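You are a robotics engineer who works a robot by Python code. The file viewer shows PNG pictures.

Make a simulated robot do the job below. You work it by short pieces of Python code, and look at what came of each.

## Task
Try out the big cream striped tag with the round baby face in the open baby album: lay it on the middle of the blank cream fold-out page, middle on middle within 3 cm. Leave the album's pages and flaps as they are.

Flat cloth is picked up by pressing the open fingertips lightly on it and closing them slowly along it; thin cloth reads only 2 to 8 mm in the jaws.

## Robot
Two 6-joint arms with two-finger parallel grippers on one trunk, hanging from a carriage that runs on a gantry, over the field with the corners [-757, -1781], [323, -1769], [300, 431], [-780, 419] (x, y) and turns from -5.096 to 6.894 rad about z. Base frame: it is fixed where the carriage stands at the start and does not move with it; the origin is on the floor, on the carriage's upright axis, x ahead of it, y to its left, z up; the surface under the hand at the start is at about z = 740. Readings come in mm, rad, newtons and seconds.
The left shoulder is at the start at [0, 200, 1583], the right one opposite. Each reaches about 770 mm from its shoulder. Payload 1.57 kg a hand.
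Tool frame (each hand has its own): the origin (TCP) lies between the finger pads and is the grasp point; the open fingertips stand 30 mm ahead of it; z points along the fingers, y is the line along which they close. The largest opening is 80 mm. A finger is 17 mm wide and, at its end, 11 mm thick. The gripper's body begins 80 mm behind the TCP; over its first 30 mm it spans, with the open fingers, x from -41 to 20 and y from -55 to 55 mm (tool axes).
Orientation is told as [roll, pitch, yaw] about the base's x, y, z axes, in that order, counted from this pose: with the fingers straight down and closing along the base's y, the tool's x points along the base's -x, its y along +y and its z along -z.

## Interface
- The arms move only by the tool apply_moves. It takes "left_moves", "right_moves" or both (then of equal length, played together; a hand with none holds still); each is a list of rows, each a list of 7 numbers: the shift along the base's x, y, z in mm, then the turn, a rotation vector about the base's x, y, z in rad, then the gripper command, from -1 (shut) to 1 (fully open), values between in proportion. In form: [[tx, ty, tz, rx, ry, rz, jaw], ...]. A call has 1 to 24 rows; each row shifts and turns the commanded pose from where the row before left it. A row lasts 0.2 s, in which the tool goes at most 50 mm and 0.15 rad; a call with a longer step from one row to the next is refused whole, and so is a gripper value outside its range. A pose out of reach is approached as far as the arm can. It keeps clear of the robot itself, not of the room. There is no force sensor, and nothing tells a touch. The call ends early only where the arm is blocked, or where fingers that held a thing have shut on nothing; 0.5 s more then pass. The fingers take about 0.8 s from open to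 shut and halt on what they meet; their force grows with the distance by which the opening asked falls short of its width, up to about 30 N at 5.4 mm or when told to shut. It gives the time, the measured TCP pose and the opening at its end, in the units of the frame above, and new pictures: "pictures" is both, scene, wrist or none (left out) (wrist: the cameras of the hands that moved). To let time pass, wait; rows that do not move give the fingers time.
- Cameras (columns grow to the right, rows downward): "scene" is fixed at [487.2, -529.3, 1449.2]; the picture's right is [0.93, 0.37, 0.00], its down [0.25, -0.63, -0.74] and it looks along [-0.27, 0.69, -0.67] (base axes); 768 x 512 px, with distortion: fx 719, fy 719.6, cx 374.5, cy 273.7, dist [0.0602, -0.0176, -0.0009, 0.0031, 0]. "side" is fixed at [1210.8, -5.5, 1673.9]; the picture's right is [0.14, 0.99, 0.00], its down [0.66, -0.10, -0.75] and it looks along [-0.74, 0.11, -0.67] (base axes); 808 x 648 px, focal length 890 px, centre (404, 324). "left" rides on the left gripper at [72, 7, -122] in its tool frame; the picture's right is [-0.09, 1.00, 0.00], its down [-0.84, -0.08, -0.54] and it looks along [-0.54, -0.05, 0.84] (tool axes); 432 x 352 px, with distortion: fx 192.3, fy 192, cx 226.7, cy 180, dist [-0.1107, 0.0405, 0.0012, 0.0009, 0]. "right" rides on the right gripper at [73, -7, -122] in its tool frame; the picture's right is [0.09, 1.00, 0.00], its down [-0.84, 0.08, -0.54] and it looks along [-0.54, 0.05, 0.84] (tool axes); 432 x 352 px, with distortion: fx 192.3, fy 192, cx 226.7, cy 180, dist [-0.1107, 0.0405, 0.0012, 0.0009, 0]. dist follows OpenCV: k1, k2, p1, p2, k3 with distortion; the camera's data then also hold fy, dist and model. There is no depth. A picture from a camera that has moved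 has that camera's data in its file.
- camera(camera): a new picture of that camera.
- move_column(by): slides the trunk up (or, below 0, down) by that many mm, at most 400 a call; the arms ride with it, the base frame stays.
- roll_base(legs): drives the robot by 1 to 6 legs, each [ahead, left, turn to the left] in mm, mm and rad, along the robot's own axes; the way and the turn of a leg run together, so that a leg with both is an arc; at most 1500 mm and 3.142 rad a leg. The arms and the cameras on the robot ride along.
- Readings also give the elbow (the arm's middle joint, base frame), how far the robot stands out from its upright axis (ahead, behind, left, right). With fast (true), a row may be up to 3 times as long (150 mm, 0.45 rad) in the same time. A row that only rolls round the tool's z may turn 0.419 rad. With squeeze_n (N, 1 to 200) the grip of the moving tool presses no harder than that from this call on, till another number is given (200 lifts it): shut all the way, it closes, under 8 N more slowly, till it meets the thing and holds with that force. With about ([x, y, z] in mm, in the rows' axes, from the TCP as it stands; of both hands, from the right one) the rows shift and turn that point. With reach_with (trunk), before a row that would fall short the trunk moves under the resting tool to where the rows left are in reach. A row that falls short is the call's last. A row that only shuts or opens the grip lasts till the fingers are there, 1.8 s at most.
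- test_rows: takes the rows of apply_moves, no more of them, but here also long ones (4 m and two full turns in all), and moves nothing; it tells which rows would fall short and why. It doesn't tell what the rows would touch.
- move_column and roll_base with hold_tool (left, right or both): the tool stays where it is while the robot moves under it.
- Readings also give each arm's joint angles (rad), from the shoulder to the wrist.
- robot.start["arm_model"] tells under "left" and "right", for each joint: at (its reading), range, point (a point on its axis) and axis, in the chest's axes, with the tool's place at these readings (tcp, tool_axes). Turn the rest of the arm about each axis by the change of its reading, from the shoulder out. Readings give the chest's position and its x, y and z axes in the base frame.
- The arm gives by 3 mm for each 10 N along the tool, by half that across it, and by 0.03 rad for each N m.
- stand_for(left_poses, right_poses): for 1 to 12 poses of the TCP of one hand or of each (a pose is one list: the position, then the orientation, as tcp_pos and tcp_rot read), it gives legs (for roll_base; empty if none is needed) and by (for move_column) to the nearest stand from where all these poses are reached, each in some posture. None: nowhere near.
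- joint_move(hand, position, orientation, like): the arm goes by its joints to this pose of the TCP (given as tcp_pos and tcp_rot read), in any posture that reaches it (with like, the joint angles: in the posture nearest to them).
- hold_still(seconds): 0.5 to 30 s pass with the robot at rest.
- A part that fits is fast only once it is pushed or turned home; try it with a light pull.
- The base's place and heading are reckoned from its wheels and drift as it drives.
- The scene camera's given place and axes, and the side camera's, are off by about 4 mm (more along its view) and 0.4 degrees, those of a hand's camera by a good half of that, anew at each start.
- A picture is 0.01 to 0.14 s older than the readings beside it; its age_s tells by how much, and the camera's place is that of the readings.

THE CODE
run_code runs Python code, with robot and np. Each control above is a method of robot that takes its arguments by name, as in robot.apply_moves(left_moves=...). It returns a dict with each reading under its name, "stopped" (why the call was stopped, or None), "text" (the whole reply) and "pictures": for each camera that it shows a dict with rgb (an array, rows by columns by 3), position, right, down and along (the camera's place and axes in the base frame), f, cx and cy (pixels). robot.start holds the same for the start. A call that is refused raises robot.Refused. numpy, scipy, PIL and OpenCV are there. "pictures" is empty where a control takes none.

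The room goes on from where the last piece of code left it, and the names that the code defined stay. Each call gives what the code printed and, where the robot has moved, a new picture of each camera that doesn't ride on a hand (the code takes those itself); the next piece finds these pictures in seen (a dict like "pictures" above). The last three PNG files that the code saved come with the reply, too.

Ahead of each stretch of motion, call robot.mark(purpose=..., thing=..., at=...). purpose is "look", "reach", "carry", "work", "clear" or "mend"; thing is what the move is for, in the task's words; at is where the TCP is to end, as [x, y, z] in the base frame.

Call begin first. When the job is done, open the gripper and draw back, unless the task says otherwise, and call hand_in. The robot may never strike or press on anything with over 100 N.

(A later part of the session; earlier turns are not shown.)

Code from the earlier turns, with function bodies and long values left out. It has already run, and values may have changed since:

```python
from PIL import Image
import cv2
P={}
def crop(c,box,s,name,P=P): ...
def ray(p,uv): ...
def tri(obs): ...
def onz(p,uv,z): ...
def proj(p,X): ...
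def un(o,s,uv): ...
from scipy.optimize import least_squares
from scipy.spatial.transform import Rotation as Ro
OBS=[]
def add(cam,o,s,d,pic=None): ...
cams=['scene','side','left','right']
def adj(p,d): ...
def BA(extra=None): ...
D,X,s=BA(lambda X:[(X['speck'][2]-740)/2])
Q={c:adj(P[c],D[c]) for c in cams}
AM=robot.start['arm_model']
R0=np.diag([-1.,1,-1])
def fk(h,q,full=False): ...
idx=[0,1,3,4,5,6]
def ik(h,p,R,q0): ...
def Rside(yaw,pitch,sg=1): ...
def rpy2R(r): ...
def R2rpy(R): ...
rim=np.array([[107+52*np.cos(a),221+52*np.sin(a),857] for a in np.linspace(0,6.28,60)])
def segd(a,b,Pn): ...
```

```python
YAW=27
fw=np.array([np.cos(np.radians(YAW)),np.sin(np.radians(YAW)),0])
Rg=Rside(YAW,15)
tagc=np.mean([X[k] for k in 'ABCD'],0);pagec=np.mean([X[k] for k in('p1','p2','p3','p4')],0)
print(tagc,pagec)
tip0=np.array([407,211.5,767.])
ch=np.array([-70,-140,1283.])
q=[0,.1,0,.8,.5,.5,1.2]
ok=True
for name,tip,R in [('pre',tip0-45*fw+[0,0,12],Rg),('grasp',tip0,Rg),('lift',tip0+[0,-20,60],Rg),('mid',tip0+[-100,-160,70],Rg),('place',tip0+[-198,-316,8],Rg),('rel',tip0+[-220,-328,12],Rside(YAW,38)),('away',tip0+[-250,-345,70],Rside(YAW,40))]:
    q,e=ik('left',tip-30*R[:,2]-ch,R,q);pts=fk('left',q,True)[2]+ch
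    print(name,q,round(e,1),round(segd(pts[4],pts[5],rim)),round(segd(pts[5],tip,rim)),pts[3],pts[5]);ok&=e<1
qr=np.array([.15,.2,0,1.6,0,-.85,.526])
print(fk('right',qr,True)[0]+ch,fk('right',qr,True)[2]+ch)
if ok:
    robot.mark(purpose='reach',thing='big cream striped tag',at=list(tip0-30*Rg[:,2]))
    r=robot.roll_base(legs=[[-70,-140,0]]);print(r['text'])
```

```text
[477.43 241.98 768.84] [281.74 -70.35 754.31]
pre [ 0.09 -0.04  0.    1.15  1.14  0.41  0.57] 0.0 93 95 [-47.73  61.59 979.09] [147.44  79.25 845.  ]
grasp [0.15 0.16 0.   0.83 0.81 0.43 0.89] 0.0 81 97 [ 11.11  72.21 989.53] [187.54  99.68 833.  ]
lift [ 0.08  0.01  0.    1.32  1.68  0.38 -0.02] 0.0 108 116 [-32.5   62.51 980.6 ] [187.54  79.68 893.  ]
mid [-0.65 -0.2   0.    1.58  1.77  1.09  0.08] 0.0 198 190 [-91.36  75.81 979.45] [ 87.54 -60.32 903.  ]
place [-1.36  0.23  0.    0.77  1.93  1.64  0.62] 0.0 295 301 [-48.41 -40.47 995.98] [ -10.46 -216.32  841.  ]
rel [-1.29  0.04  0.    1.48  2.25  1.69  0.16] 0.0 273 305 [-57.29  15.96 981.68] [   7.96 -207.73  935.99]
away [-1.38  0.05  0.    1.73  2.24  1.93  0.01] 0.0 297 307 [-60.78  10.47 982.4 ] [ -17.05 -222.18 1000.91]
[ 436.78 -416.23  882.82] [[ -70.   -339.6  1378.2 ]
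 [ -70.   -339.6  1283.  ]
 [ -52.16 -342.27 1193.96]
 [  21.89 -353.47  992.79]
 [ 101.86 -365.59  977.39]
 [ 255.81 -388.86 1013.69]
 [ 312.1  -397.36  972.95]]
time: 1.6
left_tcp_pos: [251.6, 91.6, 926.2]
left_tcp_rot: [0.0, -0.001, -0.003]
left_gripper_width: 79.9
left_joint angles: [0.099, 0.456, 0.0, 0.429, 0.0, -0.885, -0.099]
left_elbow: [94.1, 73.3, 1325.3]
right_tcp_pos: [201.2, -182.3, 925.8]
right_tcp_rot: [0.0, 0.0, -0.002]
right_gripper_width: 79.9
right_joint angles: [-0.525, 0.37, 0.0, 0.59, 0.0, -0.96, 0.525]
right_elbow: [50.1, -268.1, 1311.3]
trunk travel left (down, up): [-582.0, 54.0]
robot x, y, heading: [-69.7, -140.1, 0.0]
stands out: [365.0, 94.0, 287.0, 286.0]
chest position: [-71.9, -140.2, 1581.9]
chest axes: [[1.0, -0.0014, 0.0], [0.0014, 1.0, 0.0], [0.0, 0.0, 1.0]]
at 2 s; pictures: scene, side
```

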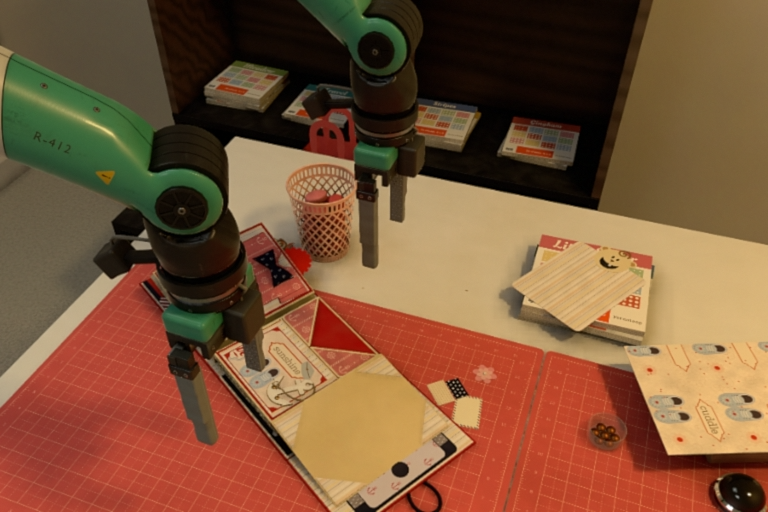

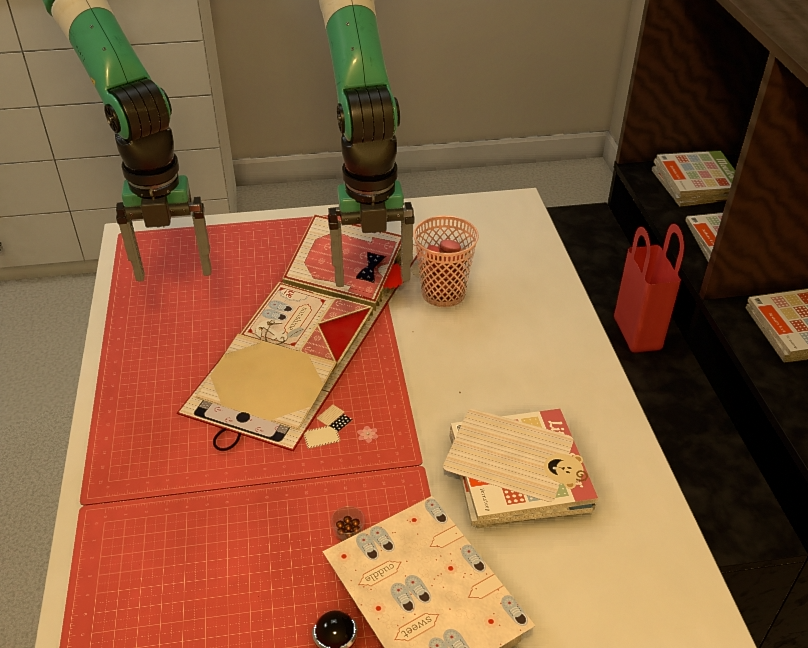

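```python
st=r
def pose(st,h): return np.array(st[h+'_tcp_pos'],float),rpy2R(st[h+'_tcp_rot'])
def rows(p,R,path):
    out=[]
    for pp,RR,j in path:
        out.append([float(v) for v in np.r_[pp-p,Ro.from_matrix(RR@R.T).as_rotvec(),j]]);p,R=pp,RR
    return out
def ss(t): t=np.clip(t,0,1);return t*t*(3-2*t)
def ease(n,a=2.5):
    v=np.minimum(1,np.minimum(np.arange(1,n+1),np.arange(n,0,-1))/a);return np.cumsum(v)/v.sum()
def resample(fn,n,a=2.5):
    ts=np.linspace(0,1,400);ps=[fn(t) for t in ts]
    d=[0]+[max(np.linalg.norm(b[0]-a_[0])/50,Ro.from_matrix(b[1]@a_[1].T).magnitude()/.15) for a_,b in zip(ps,ps[1:])]
    c=np.cumsum(d);print('min rows',c[-1])
    return [fn(t) for t in np.interp(ease(n,a)*c[-1],c,ts)]
chH=np.array([-70.5,-140.2,1583])
pre=tip0-45*fw+[0,0,12]-30*Rg[:,2]
qL0=np.array(st['left_joint angles']);qR0=np.array(st['right_joint angles'])
qL1,e=ik('left',pre+[0,0,300]-chH,Rg,[.09,0,0,1.1,1.1,.4,.6]);print(qL1,e)
def fL(t):
    q=qL0+(qL1-qL0)*t
    p,R=fk('left',q);return p+chH,R,1+(-.42-1)*min(1,t*1.3)
qR1=np.array([.15,.25,0,1.6,0,-.85,.525])
def fR(t):
    p,R=fk('right',qR0+(qR1-qR0)*t);return p+chH,R,1
L=rows(*pose(st,'left'),resample(fL,21));Rr=rows(*pose(st,'right'),resample(fR,21))
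print(np.array(L));print(fR(1)[0])
print(robot.test_rows(left_moves=L,right_moves=Rr)['text'])
pl=robot.camera(camera='left')['pictures']['left']
def overlay(p,cam,name,box=None,s=3,pts=None):
    q=adj(p,D[cam]);h,w=p['rgb'].shape[:2];box=box or (0,0,w,h)
    im=np.array(Image.fromarray(p['rgb']).crop(box).resize(((box[2]-box[0])*s,(box[3]-box[1])*s),Image.BICUBIC))
    for k,v in (X if pts is None else pts).items():
        d=v-q['position']
        if d@q['along']/np.linalg.norm(d)<.45: continue
        u=(proj(q,v)[0]+.5-box[:2])*s-.5;u=tuple(int(round(a)) for a in u)
        cv2.circle(im,u,3,(0,0,255),-1);cv2.putText(im,k,(u[0]+5,u[1]-5),0,.5,(0,0,255),1)
    Image.fromarray(im).save(name)
overlay(pl,'left','a.png')
```

```text
[ 0.09 -0.03  0.    1.15  1.14  0.41  0.57] 6.455772113448757e-13
min rows 15.303557738174032
min rows 9.625157785348454
[[ 6.27 -3.75 -0.92 -0.02 -0.03  0.03  0.96]
 [11.57 -6.57 -0.5  -0.03 -0.07  0.06  0.88]
 [14.27 -6.96  1.18 -0.04 -0.08  0.08  0.79]
 [13.87 -5.47  3.05 -0.04 -0.08  0.08  0.69]
 [13.27 -3.91  4.77 -0.04 -0.08  0.08  0.59]
 [12.49 -2.31  6.32 -0.04 -0.08  0.08  0.5 ]
 [11.54 -0.67  7.69 -0.04 -0.07  0.08  0.4 ]
 [10.42  0.96  8.87 -0.04 -0.07  0.08  0.31]
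 [ 9.14  2.58  9.86 -0.05 -0.07  0.08  0.21]
 [ 7.74  4.15 10.65 -0.05 -0.07  0.08  0.12]
 [ 6.21  5.67 11.24 -0.05 -0.07  0.08  0.03]
 [ 4.57  7.1  11.63 -0.05 -0.07  0.09 -0.07]
 [ 2.84  8.43 11.83 -0.05 -0.07  0.09 -0.16]
 [ 1.04  9.64 11.83 -0.05 -0.06  0.09 -0.26]
 [-0.81 10.71 11.65 -0.05 -0.06  0.09 -0.35]
 [-2.71 11.64 11.3  -0.05 -0.06  0.09 -0.42]
 [-4.62 12.4  10.78 -0.05 -0.06  0.09 -0.42]
 [-6.54 12.99 10.11 -0.05 -0.06  0.09 -0.42]
 [-8.45 13.39  9.31 -0.05 -0.06  0.09 -0.42]
 [-8.11 10.86  6.79 -0.04 -0.05  0.07 -0.42]
 [-4.5   5.45  3.15 -0.02 -0.02  0.04 -0.42]]
[ 455.42 -419.32 1208.94]
every row is in reach
at 2 s; pictures: scene, side, a.png
```

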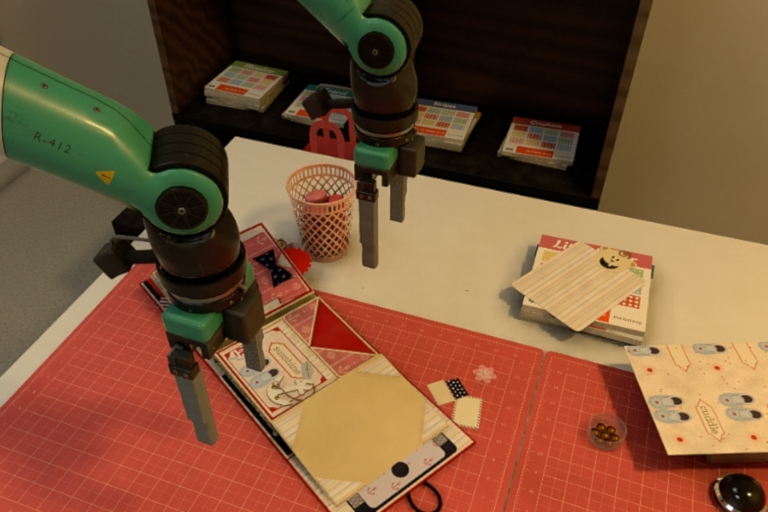

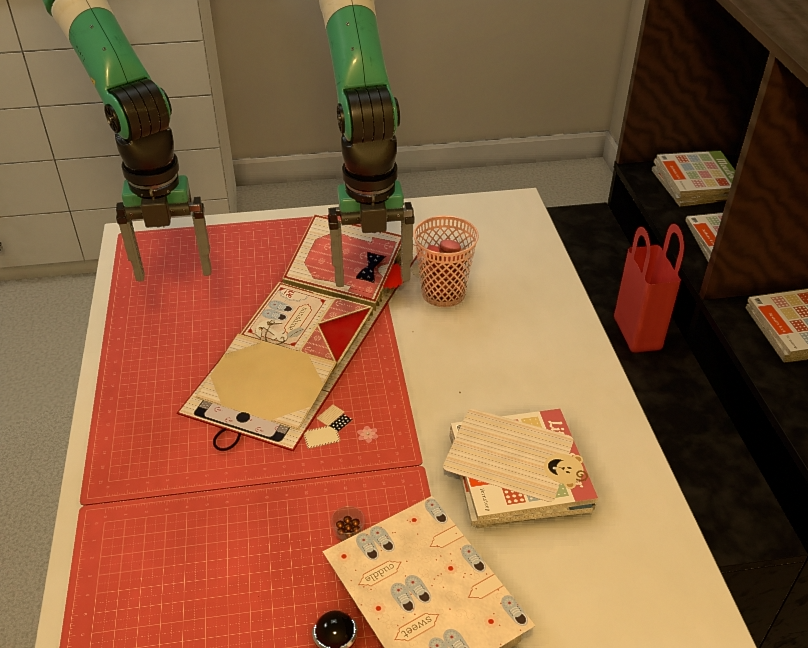

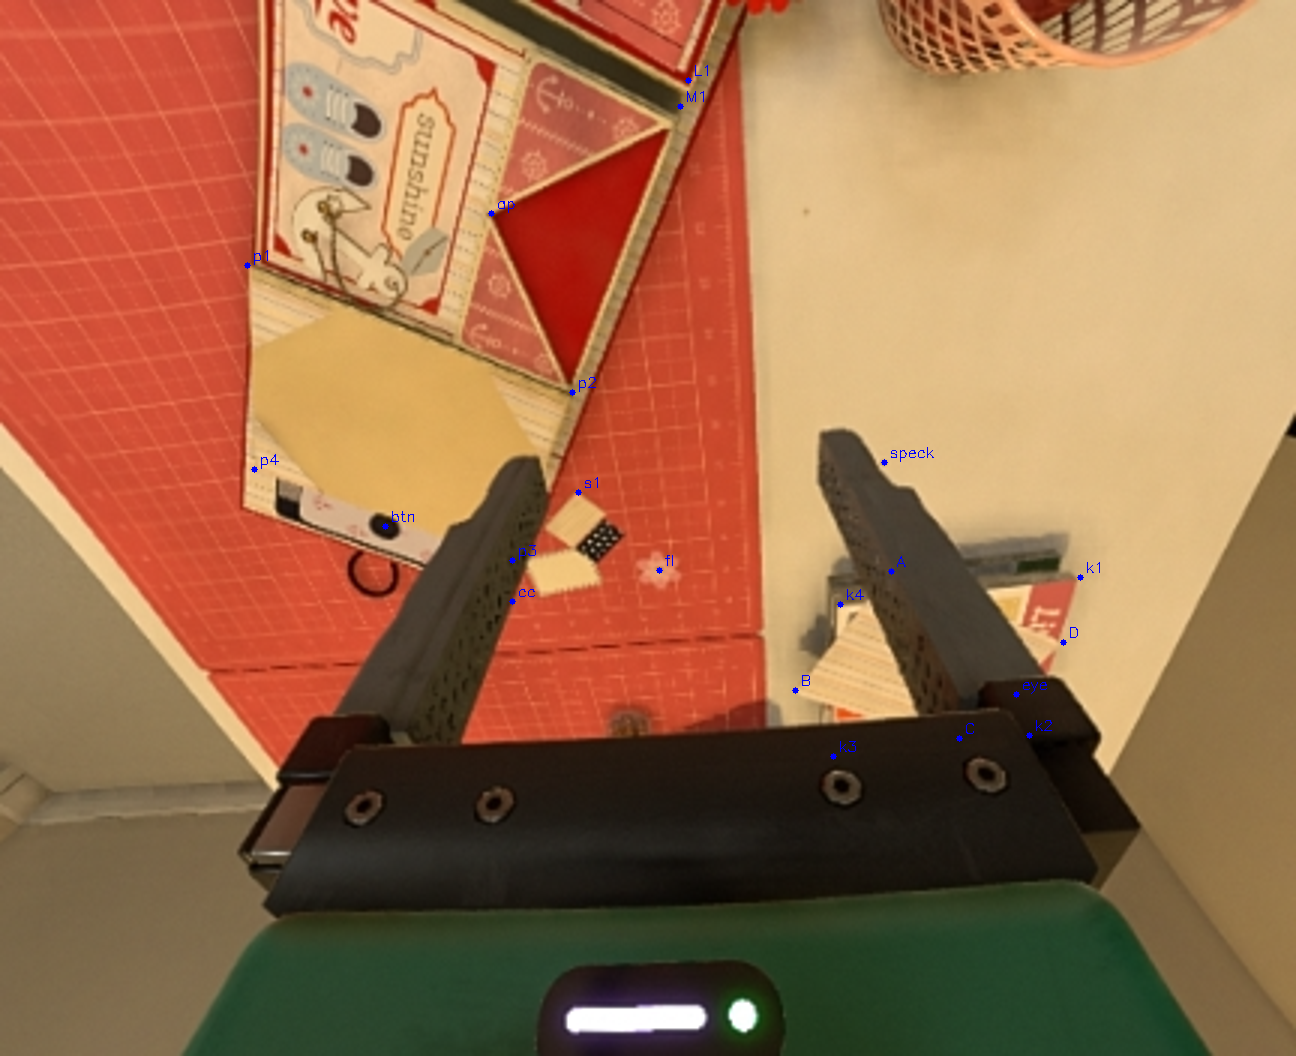

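```python
L=rows(*pose(st,'left'),resample(fL,19));Rr=rows(*pose(st,'right'),resample(fR,19))
t=robot.test_rows(left_moves=L,right_moves=Rr)['text'];print(t)
if 'every row is in reach' in t:
    robot.mark(purpose='reach',thing='big cream striped tag',at=list(pre+[0,0,300]))
    st=robot.apply_moves(left_moves=L,right_moves=Rr,pictures='wrist');print(st['text'])
    print(pre+[0,0,300],R2rpy(Rg))
    overlay(st['pictures']['left'],'left','a.png')
```

```text
min rows 15.303557738174032
min rows 9.625157785348454
every row is in reach
time: 5.9
left_tcp_pos: [340.3, 177.8, 1086.5]
left_tcp_rot: [-1.307, 0.0, 2.043]
left_gripper_width: 24.1
left_joint angles: [0.098, -0.038, 0.0, 1.155, 1.154, 0.396, 0.552]
left_elbow: [-51.4, 60.8, 1279.5]
right_tcp_pos: [455.3, -420.8, 1208.0]
right_tcp_rot: [0.658, -0.813, -0.966]
right_gripper_width: 79.9
right_joint angles: [0.15, 0.255, 0.0, 1.595, 0.002, -0.853, 0.522]
right_elbow: [36.7, -356.1, 1299.5]
left joints allow a turn about the tool's z of: [3.491, -2.443]
right joints allow a turn about the tool's z of: [2.443, -3.491]
trunk travel left (down, up): [-582.0, 54.0]
robot x, y, heading: [-69.9, -140.6, 0.0]
stands out: [575.0, 94.0, 342.0, 329.0]
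chest position: [-72.1, -140.7, 1581.9]
chest axes: [[1.0, -0.0015, 0.0], [0.0015, 1.0, 0.0], [0.0, 0.0, 1.0]]
[ 341.09  177.91 1086.76] [-1.31  0.    2.04]
at 6 s; pictures: scene, side, a.png
```

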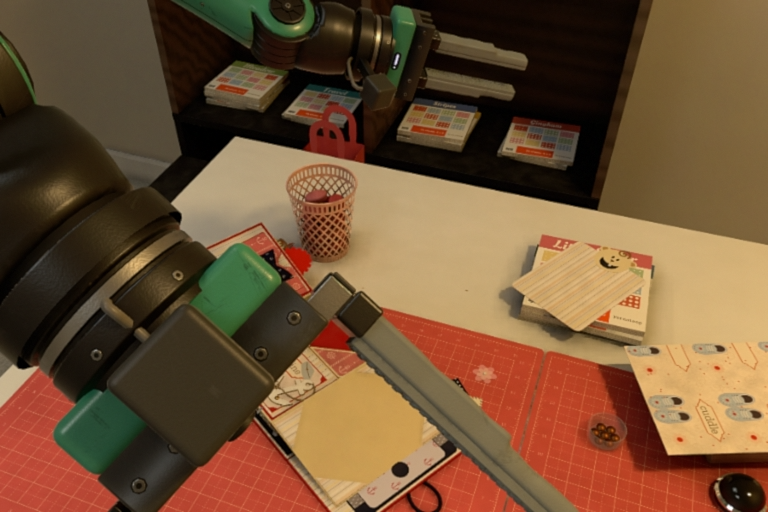

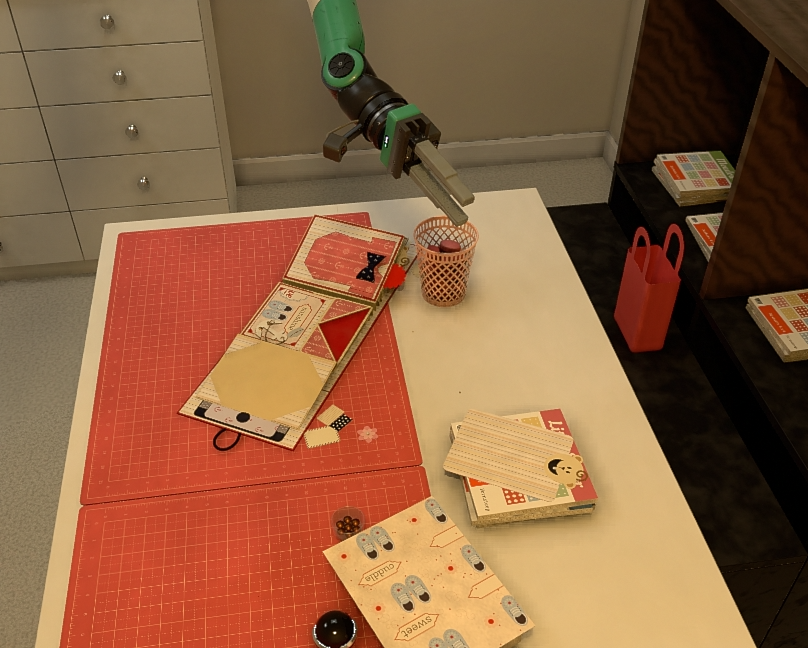

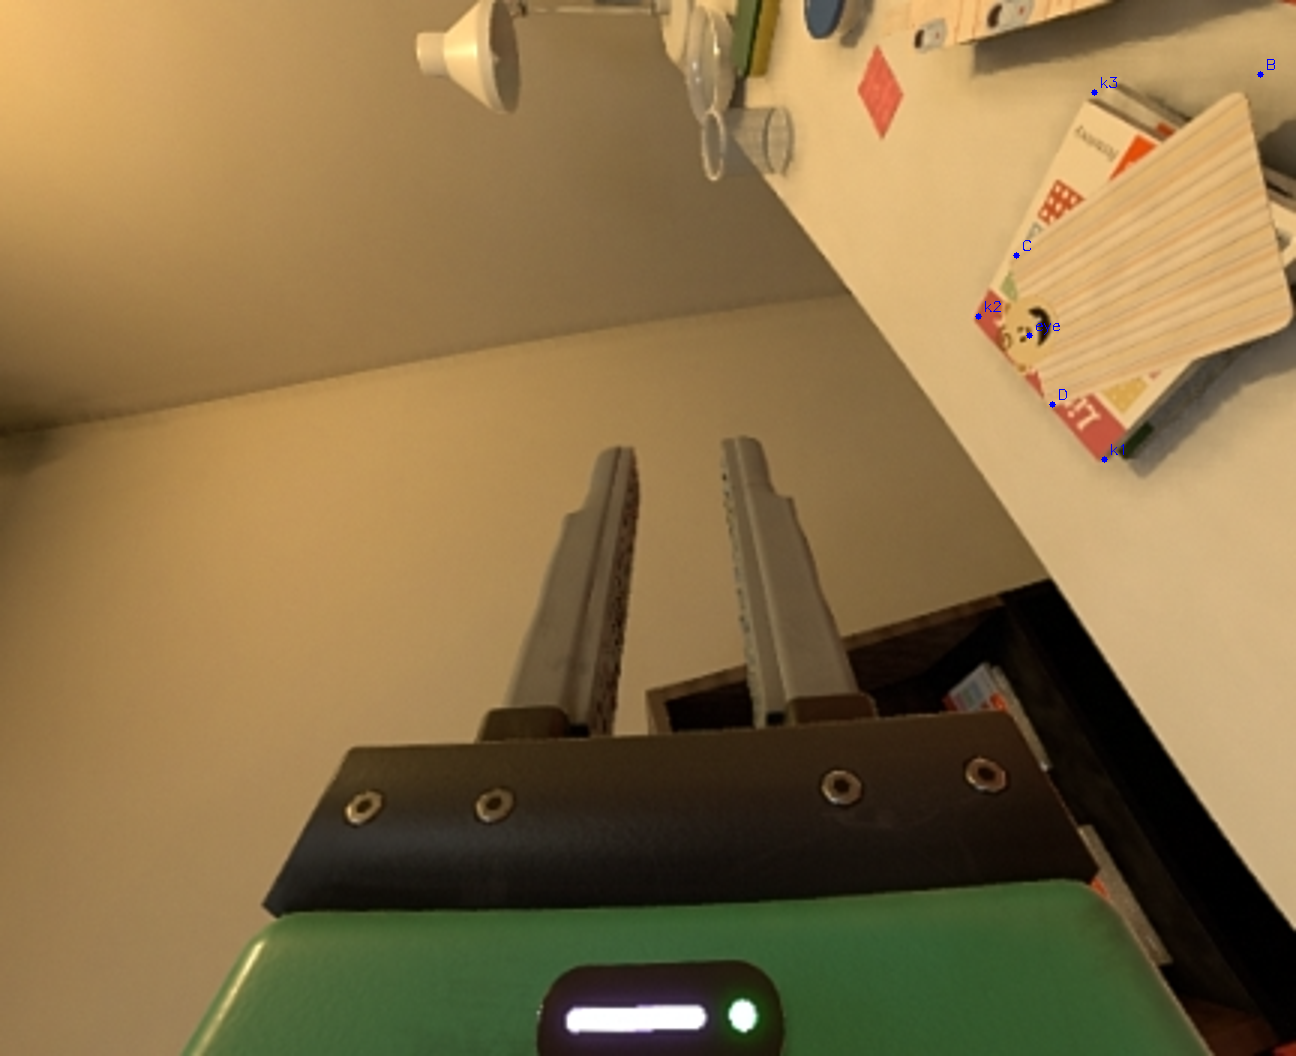

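```python
picH=st['pictures']['left']
robot.mark(purpose='reach',thing='big cream striped tag',at=list(pre))
st=robot.move_column(by=-300);print(st['text'])
picP=robot.camera(camera='left')['pictures']['left']
p,R=pose(st,'left');w=st['left_gripper_width']
pts=dict(X);pts.update({'u':p+R@[8.5,-w/2,30],'l':p+R@[8.5,w/2,30]})
overlay(picP,'left','a.png',box=(140,20,320,220),s=5,pts=pts)
overlay(picP,'left','b.png',box=(170,90,280,190),s=10,pts={})
```

```text
time: 10.0
left_tcp_pos: [341.0, 178.1, 785.9]
left_tcp_rot: [-1.307, 0.0, 2.043]
left_gripper_width: 24.1
left_joint angles: [0.094, -0.037, 0.0, 1.154, 1.155, 0.4, 0.55]
left_elbow: [-51.5, 61.2, 977.6]
right_tcp_pos: [456.1, -420.4, 908.8]
right_tcp_rot: [0.66, -0.814, -0.968]
right_gripper_width: 79.9
right_joint angles: [0.15, 0.255, 0.0, 1.597, 0.002, -0.853, 0.524]
right_elbow: [36.9, -357.4, 997.9]
trunk travel left (down, up): [-282.0, 354.0]
robot x, y, heading: [-69.9, -140.6, 0.0]
stands out: [575.0, 94.0, 342.0, 329.0]
chest position: [-72.3, -141.1, 1283.3]
chest axes: [[1.0, -0.0015, 0.0], [0.0015, 1.0, 0.0], [0.0, 0.0, 1.0]]
at 10 s; pictures: scene, side, a.png, b.png
```

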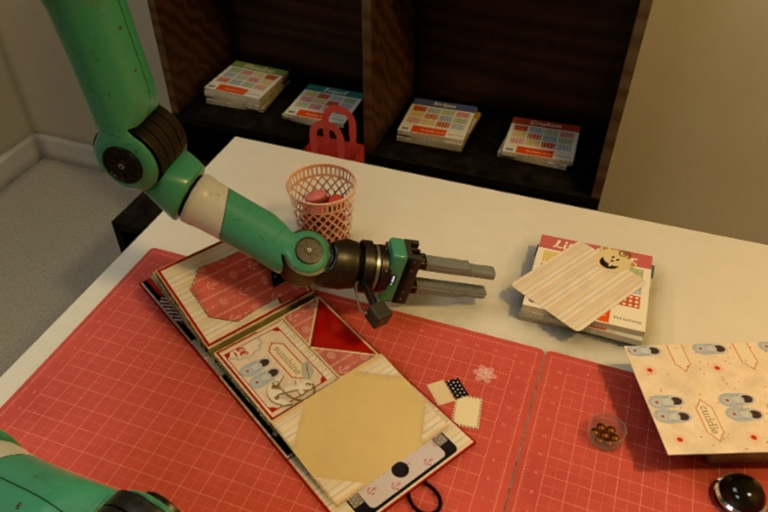

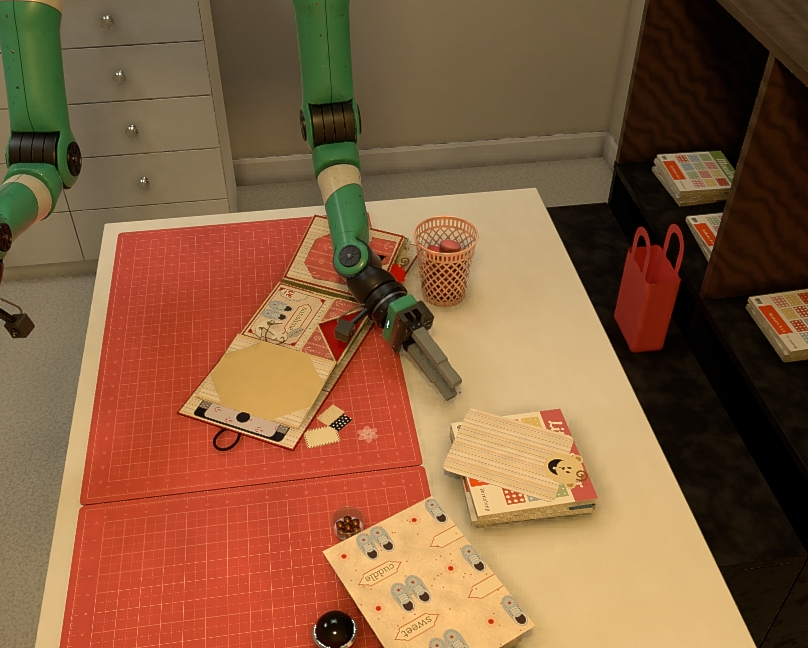

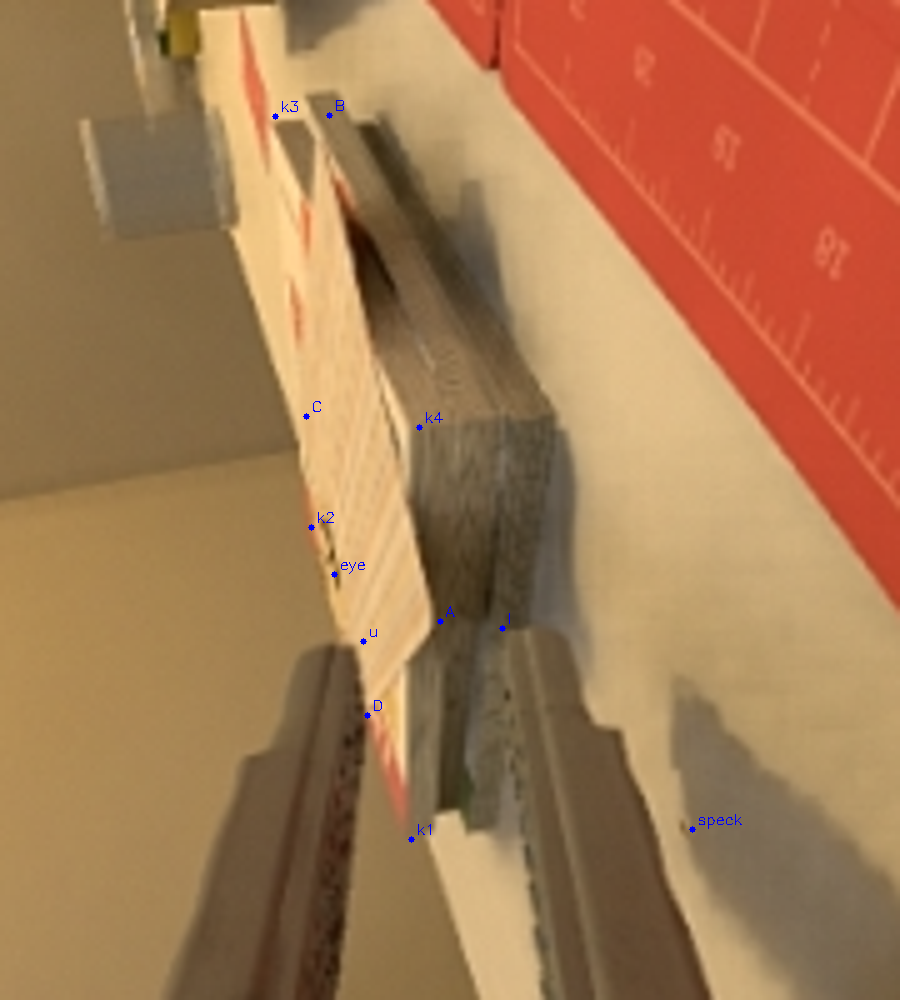

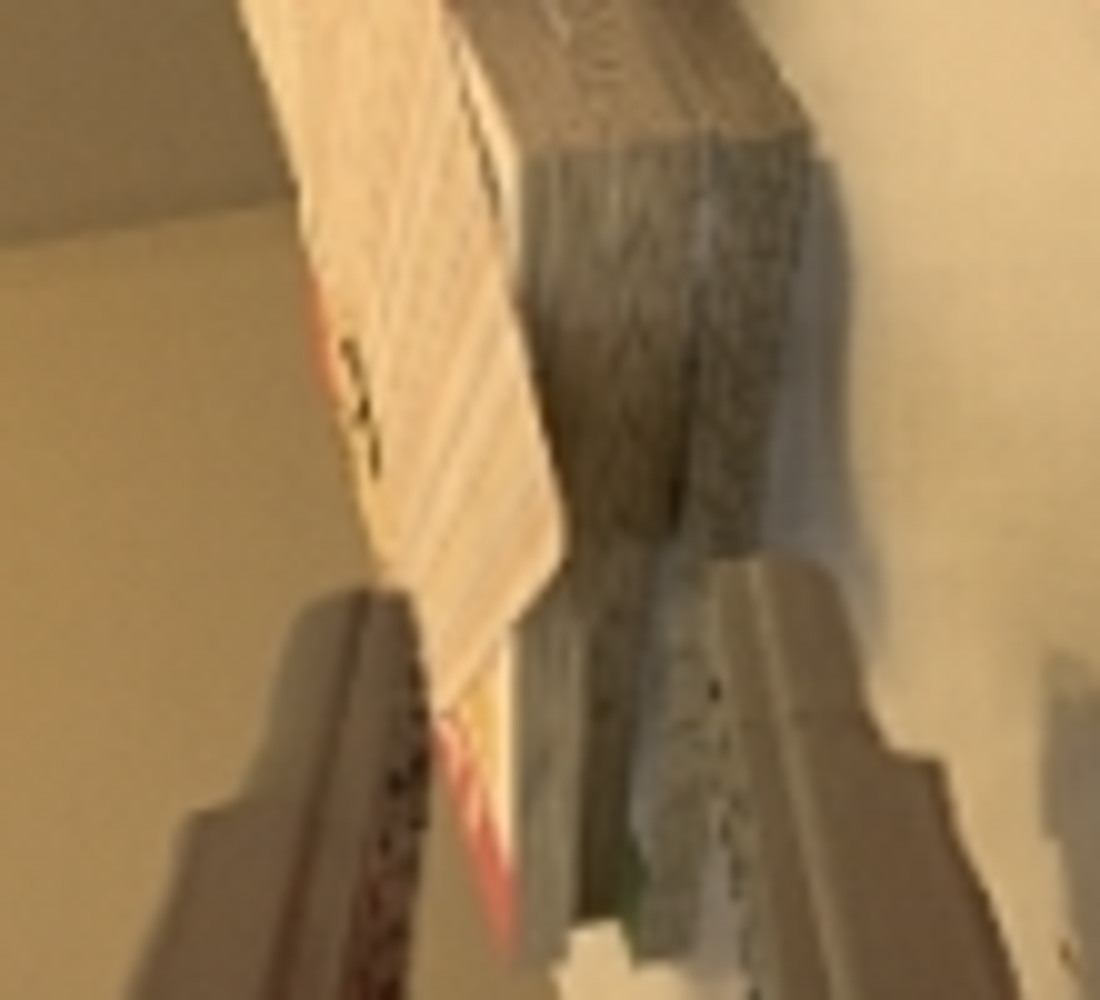

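```python
from scipy.spatial.transform import Slerp
def slerp(Ra,Rb,t): return Slerp([0,1],Ro.from_matrix([Ra,Rb]))(float(np.clip(t,0,1))).as_matrix()
Rg2=Rside(YAW,12.5)
tip1=np.array([407.5,214,768.5]);g=tip1-30*Rg2[:,2]
p,R=pose(st,'left');tipa=p+30*R[:,2]
path=[]
for t in ease(7,2.5):
    RR=slerp(R,Rg2,t);tp=tipa+(tip1-tipa)*t;tp[2]=tipa[2]+(tip1[2]-tipa[2])*(1-(1-t)**2)
    path.append((tp-30*RR[:,2],RR,-.42))
robot.mark(purpose='reach',thing='big cream striped tag',at=list(g))
st=robot.apply_moves(left_moves=rows(p,R,path),pictures='both');print(st['text']);print(g,R2rpy(Rg2))
overlay(st['pictures']['left'],'left','a.png',box=(160,60,300,200),s=7,pts={})
crop('scene',(450,230,620,350),6,'b.png',st['pictures'])
crop('side',(420,360,540,460),8,'c.png',robot.camera(camera='side')['pictures'])
```

```text
time: 11.9
left_tcp_pos: [381.4, 200.3, 775.1]
left_tcp_rot: [-1.352, 0.003, 2.039]
left_gripper_width: 24.1
left_joint angles: [0.166, 0.19, 0.0, 0.747, 0.66, 0.497, 1.044]
left_elbow: [19.5, 74.0, 990.4]
right_tcp_pos: [456.2, -420.4, 908.4]
right_tcp_rot: [0.66, -0.814, -0.968]
right_gripper_width: 79.9
right_joint angles: [0.15, 0.255, 0.0, 1.595, 0.002, -0.853, 0.524]
right_elbow: [36.9, -357.4, 997.9]
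left joints allow a turn about the tool's z of: [4.014, -1.92]
trunk travel left (down, up): [-282.0, 354.0]
robot x, y, heading: [-69.9, -140.6, 0.0]
stands out: [575.0, 94.0, 365.0, 329.0]
chest position: [-72.3, -141.0, 1283.4]
chest axes: [[1.0, -0.0015, 0.0], [0.0015, 1.0, 0.0], [0.0, 0.0, 1.0]]
[381.4  200.7  774.99] [-1.35  0.    2.04]
at 12 s; pictures: scene, side, a.png, b.png, c.png
```

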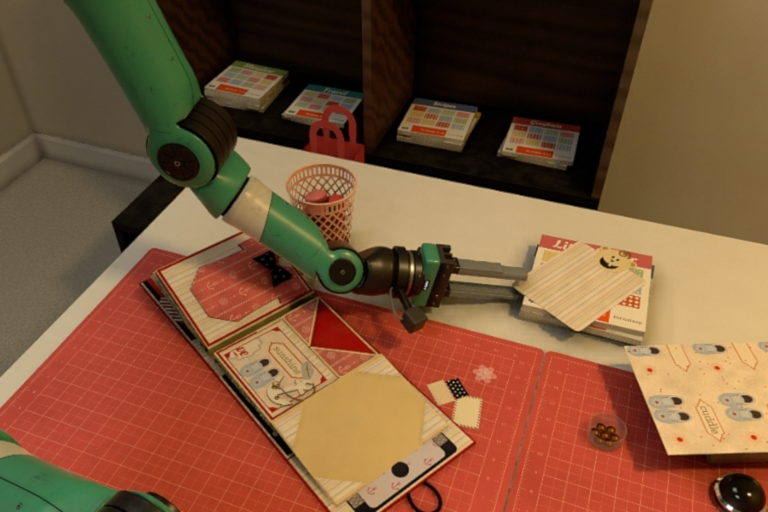

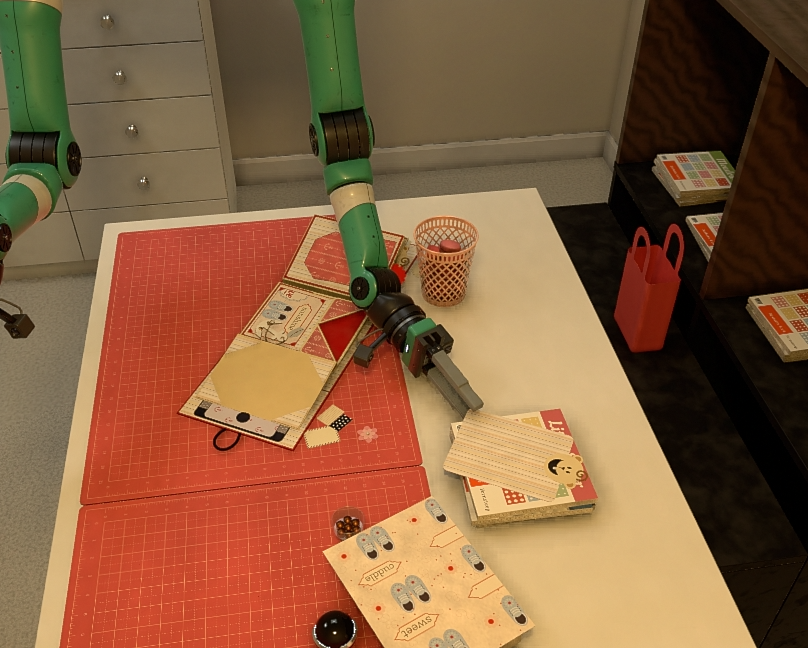

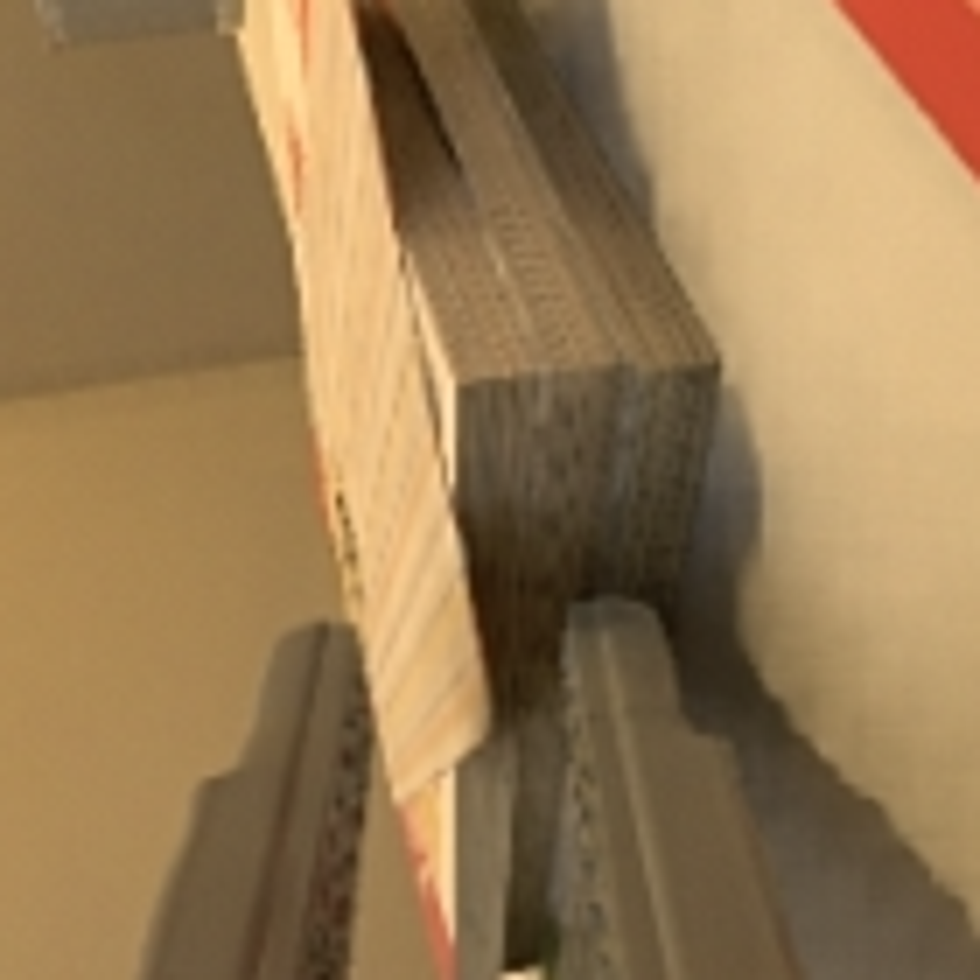

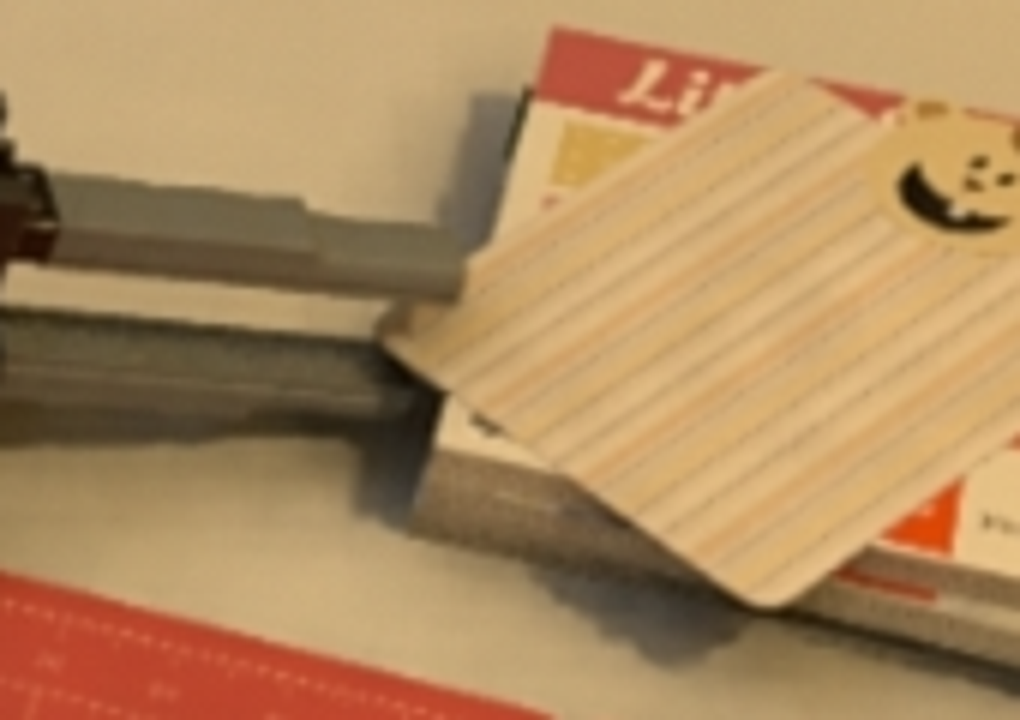

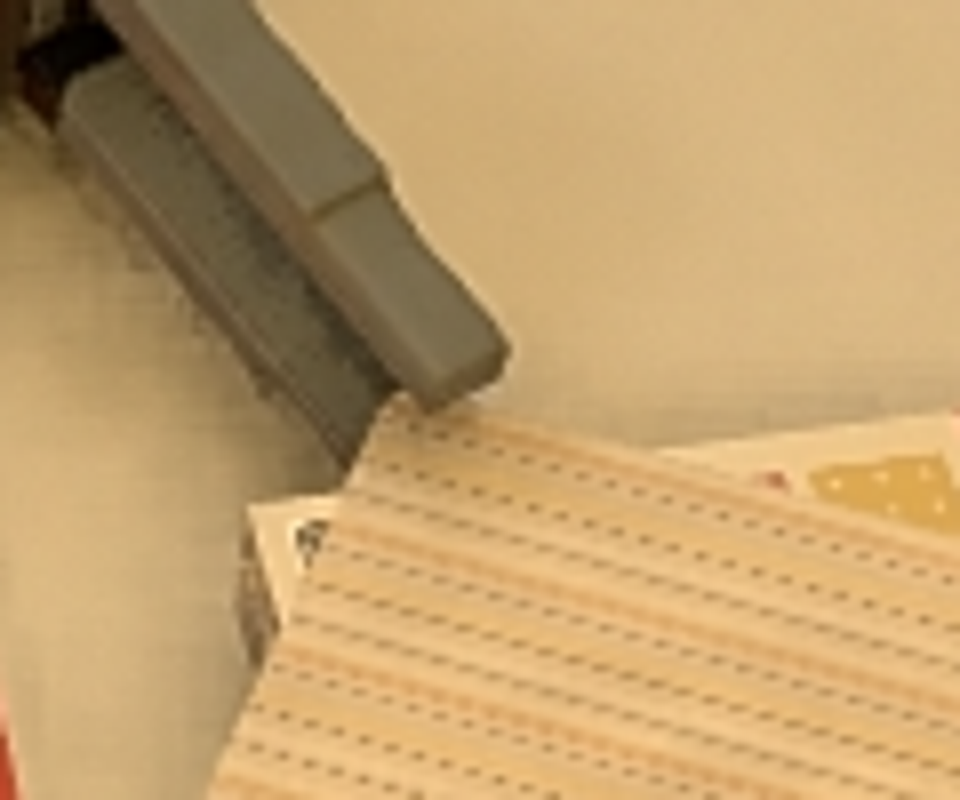

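```python
robot.mark(purpose='reach',thing='big cream striped tag',at=list(g))
st=robot.apply_moves(left_moves=[[0,0,0,0,0,0,-1]],squeeze_n=18,pictures='both');print(st['text'])
overlay(st['pictures']['left'],'left','a.png',box=(160,20,320,200),s=5,pts={})
crop('scene',(470,215,680,360),5,'b.png',st['pictures'])
crop('side',(420,360,620,540),5,'c.png',robot.camera(camera='side')['pictures'])
```

```text
time: 13.0
left_tcp_pos: [381.9, 200.9, 778.2]
left_tcp_rot: [-1.367, 0.004, 2.041]
left_gripper_width: 2.4
left_joint angles: [0.166, 0.194, 0.0, 0.738, 0.644, 0.513, 1.059]
left_elbow: [16.4, 72.2, 992.2]
right_tcp_pos: [456.6, -420.2, 908.4]
right_tcp_rot: [0.66, -0.814, -0.968]
right_gripper_width: 79.9
right_joint angles: [0.15, 0.255, 0.0, 1.593, 0.0, -0.852, 0.524]
right_elbow: [36.9, -357.4, 997.9]
left joints allow a turn about the tool's z of: [4.014, -1.92]
trunk travel left (down, up): [-282.0, 354.0]
robot x, y, heading: [-69.9, -140.6, 0.0]
stands out: [576.0, 94.0, 364.0, 329.0]
chest position: [-72.1, -140.9, 1283.5]
chest axes: [[1.0, -0.0015, 0.0003], [0.0015, 1.0, 0.0002], [-0.0003, -0.0002, 1.0]]
at 13 s; pictures: scene, side, a.png, b.png, c.png
```

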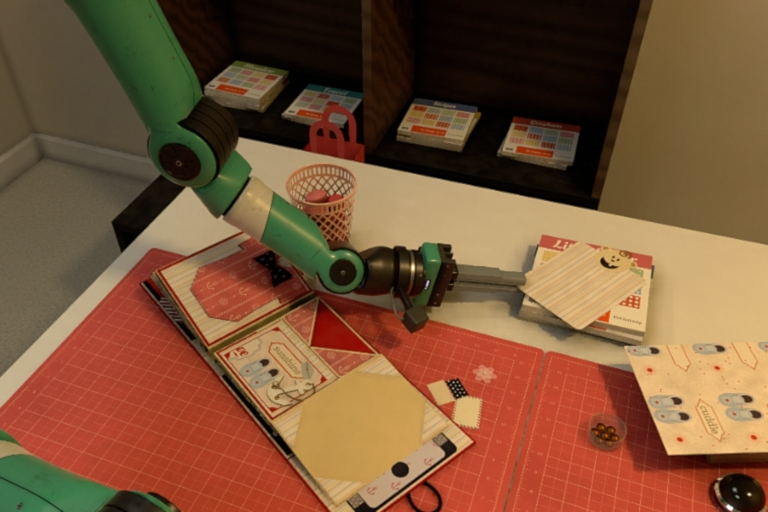

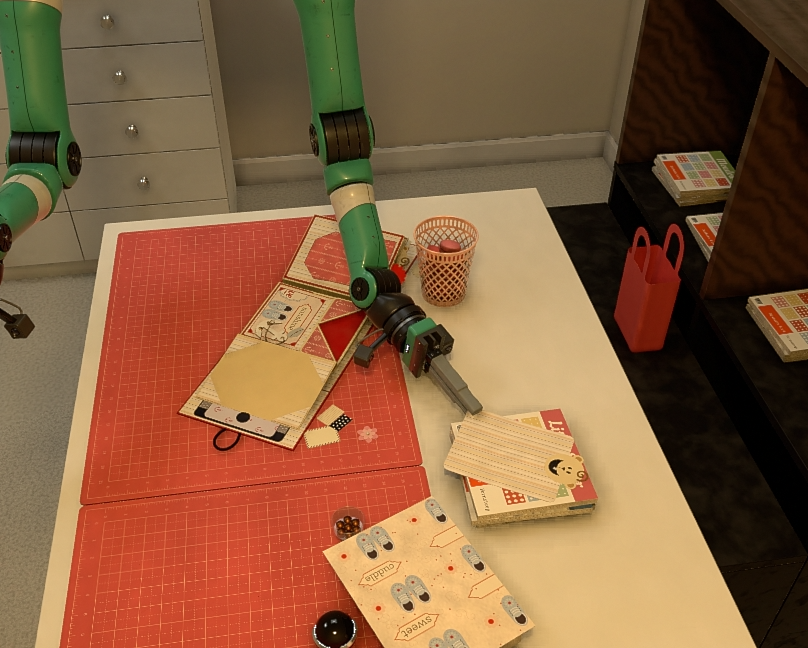

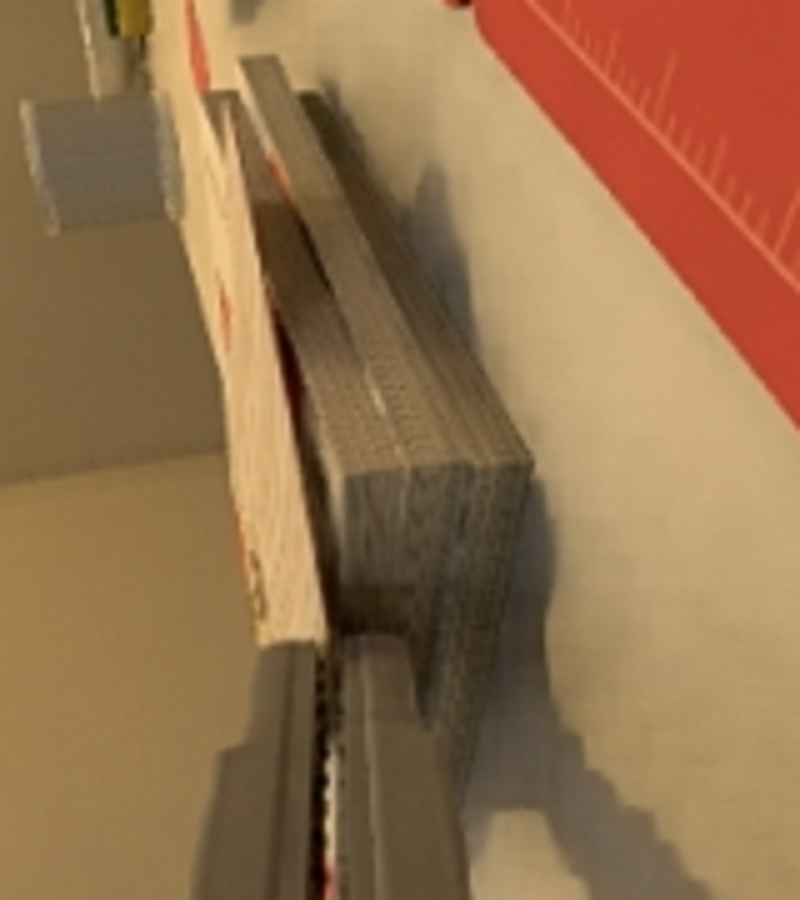

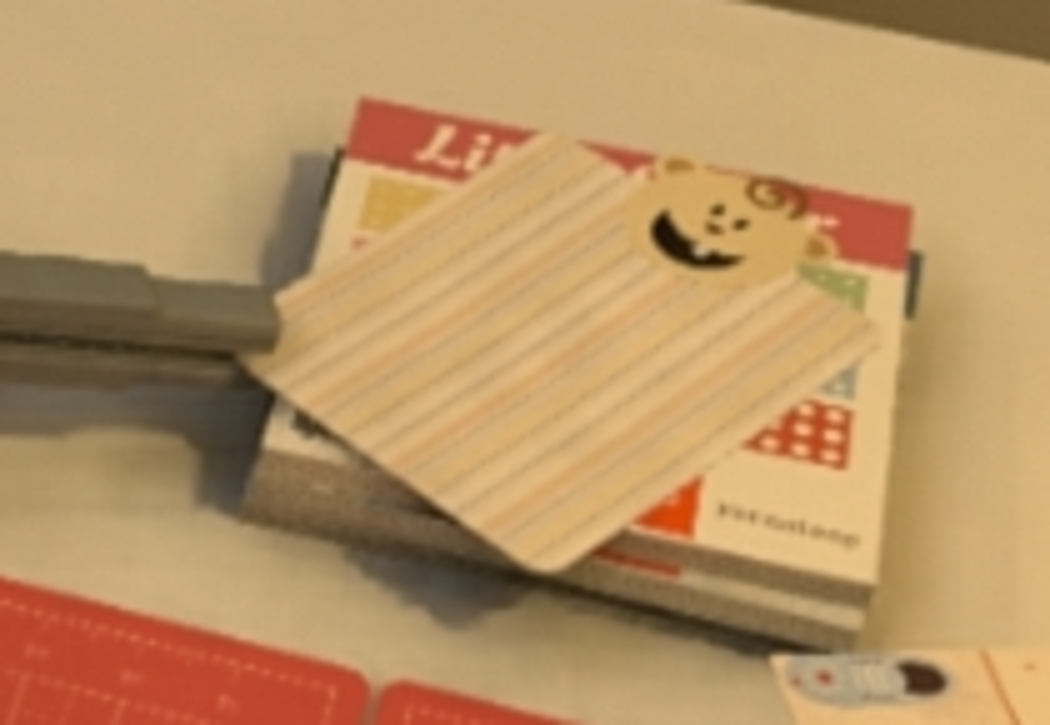

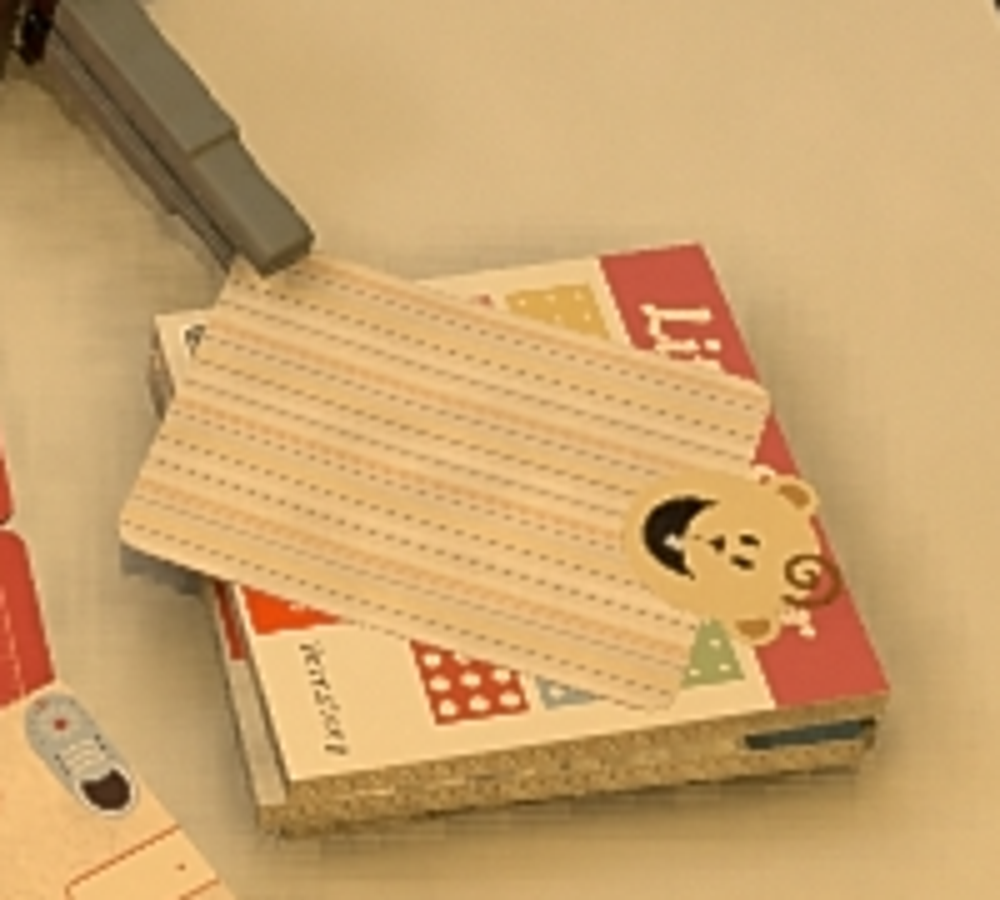

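```python
Rc=Rside(YAW,8)
path=[]
for t in ease(8,3):
    RR=slerp(Rg2,Rc,t*1.5);u=max(0,(t-.5)/.5)**2
    tp=tip1+np.array([-16*u,-26*u,62*t]);path.append((tp-30*RR[:,2],RR,-1))
robot.mark(purpose='carry',thing='big cream striped tag',at=list(path[-1][0]))
st=robot.apply_moves(left_moves=rows(g,Rg2,path),pictures='both');print(st['text']);print(path[-1][0])
cmd=path[-1]
PP=dict(st['pictures']);PP.update(robot.camera(camera='side')['pictures'])
overlay(PP['left'],'left','a.png',box=(160,20,320,200),s=5,pts={})
crop('scene',(470,200,680,345),5,'b.png',PP)
crop('side',(400,320,600,500),5,'c.png',PP)
```

```text
time: 15.3
left_tcp_pos: [363.8, 173.4, 834.2]
left_tcp_rot: [-1.435, 0.0, 2.042]
left_gripper_width: 0.2
left_joint angles: [0.061, -0.016, 0.0, 1.225, 1.114, 0.457, 0.56]
left_elbow: [-41.1, 62.9, 979.0]
right_tcp_pos: [456.2, -420.4, 908.4]
right_tcp_rot: [0.66, -0.814, -0.968]
right_gripper_width: 79.9
right_joint angles: [0.15, 0.255, 0.0, 1.593, 0.0, -0.853, 0.524]
right_elbow: [36.9, -357.4, 997.9]
left joints allow a turn about the tool's z of: [3.491, -2.443]
trunk travel left (down, up): [-282.0, 354.0]
robot x, y, heading: [-69.9, -140.6, 0.0]
stands out: [575.0, 94.0, 337.0, 329.0]
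chest position: [-72.3, -141.0, 1283.4]
chest axes: [[1.0, -0.0015, 0.0], [0.0015, 1.0, 0.0], [0.0, 0.0, 1.0]]
[365.03 174.51 834.68]
at 15 s; pictures: scene, side, a.png, b.png, c.png
```

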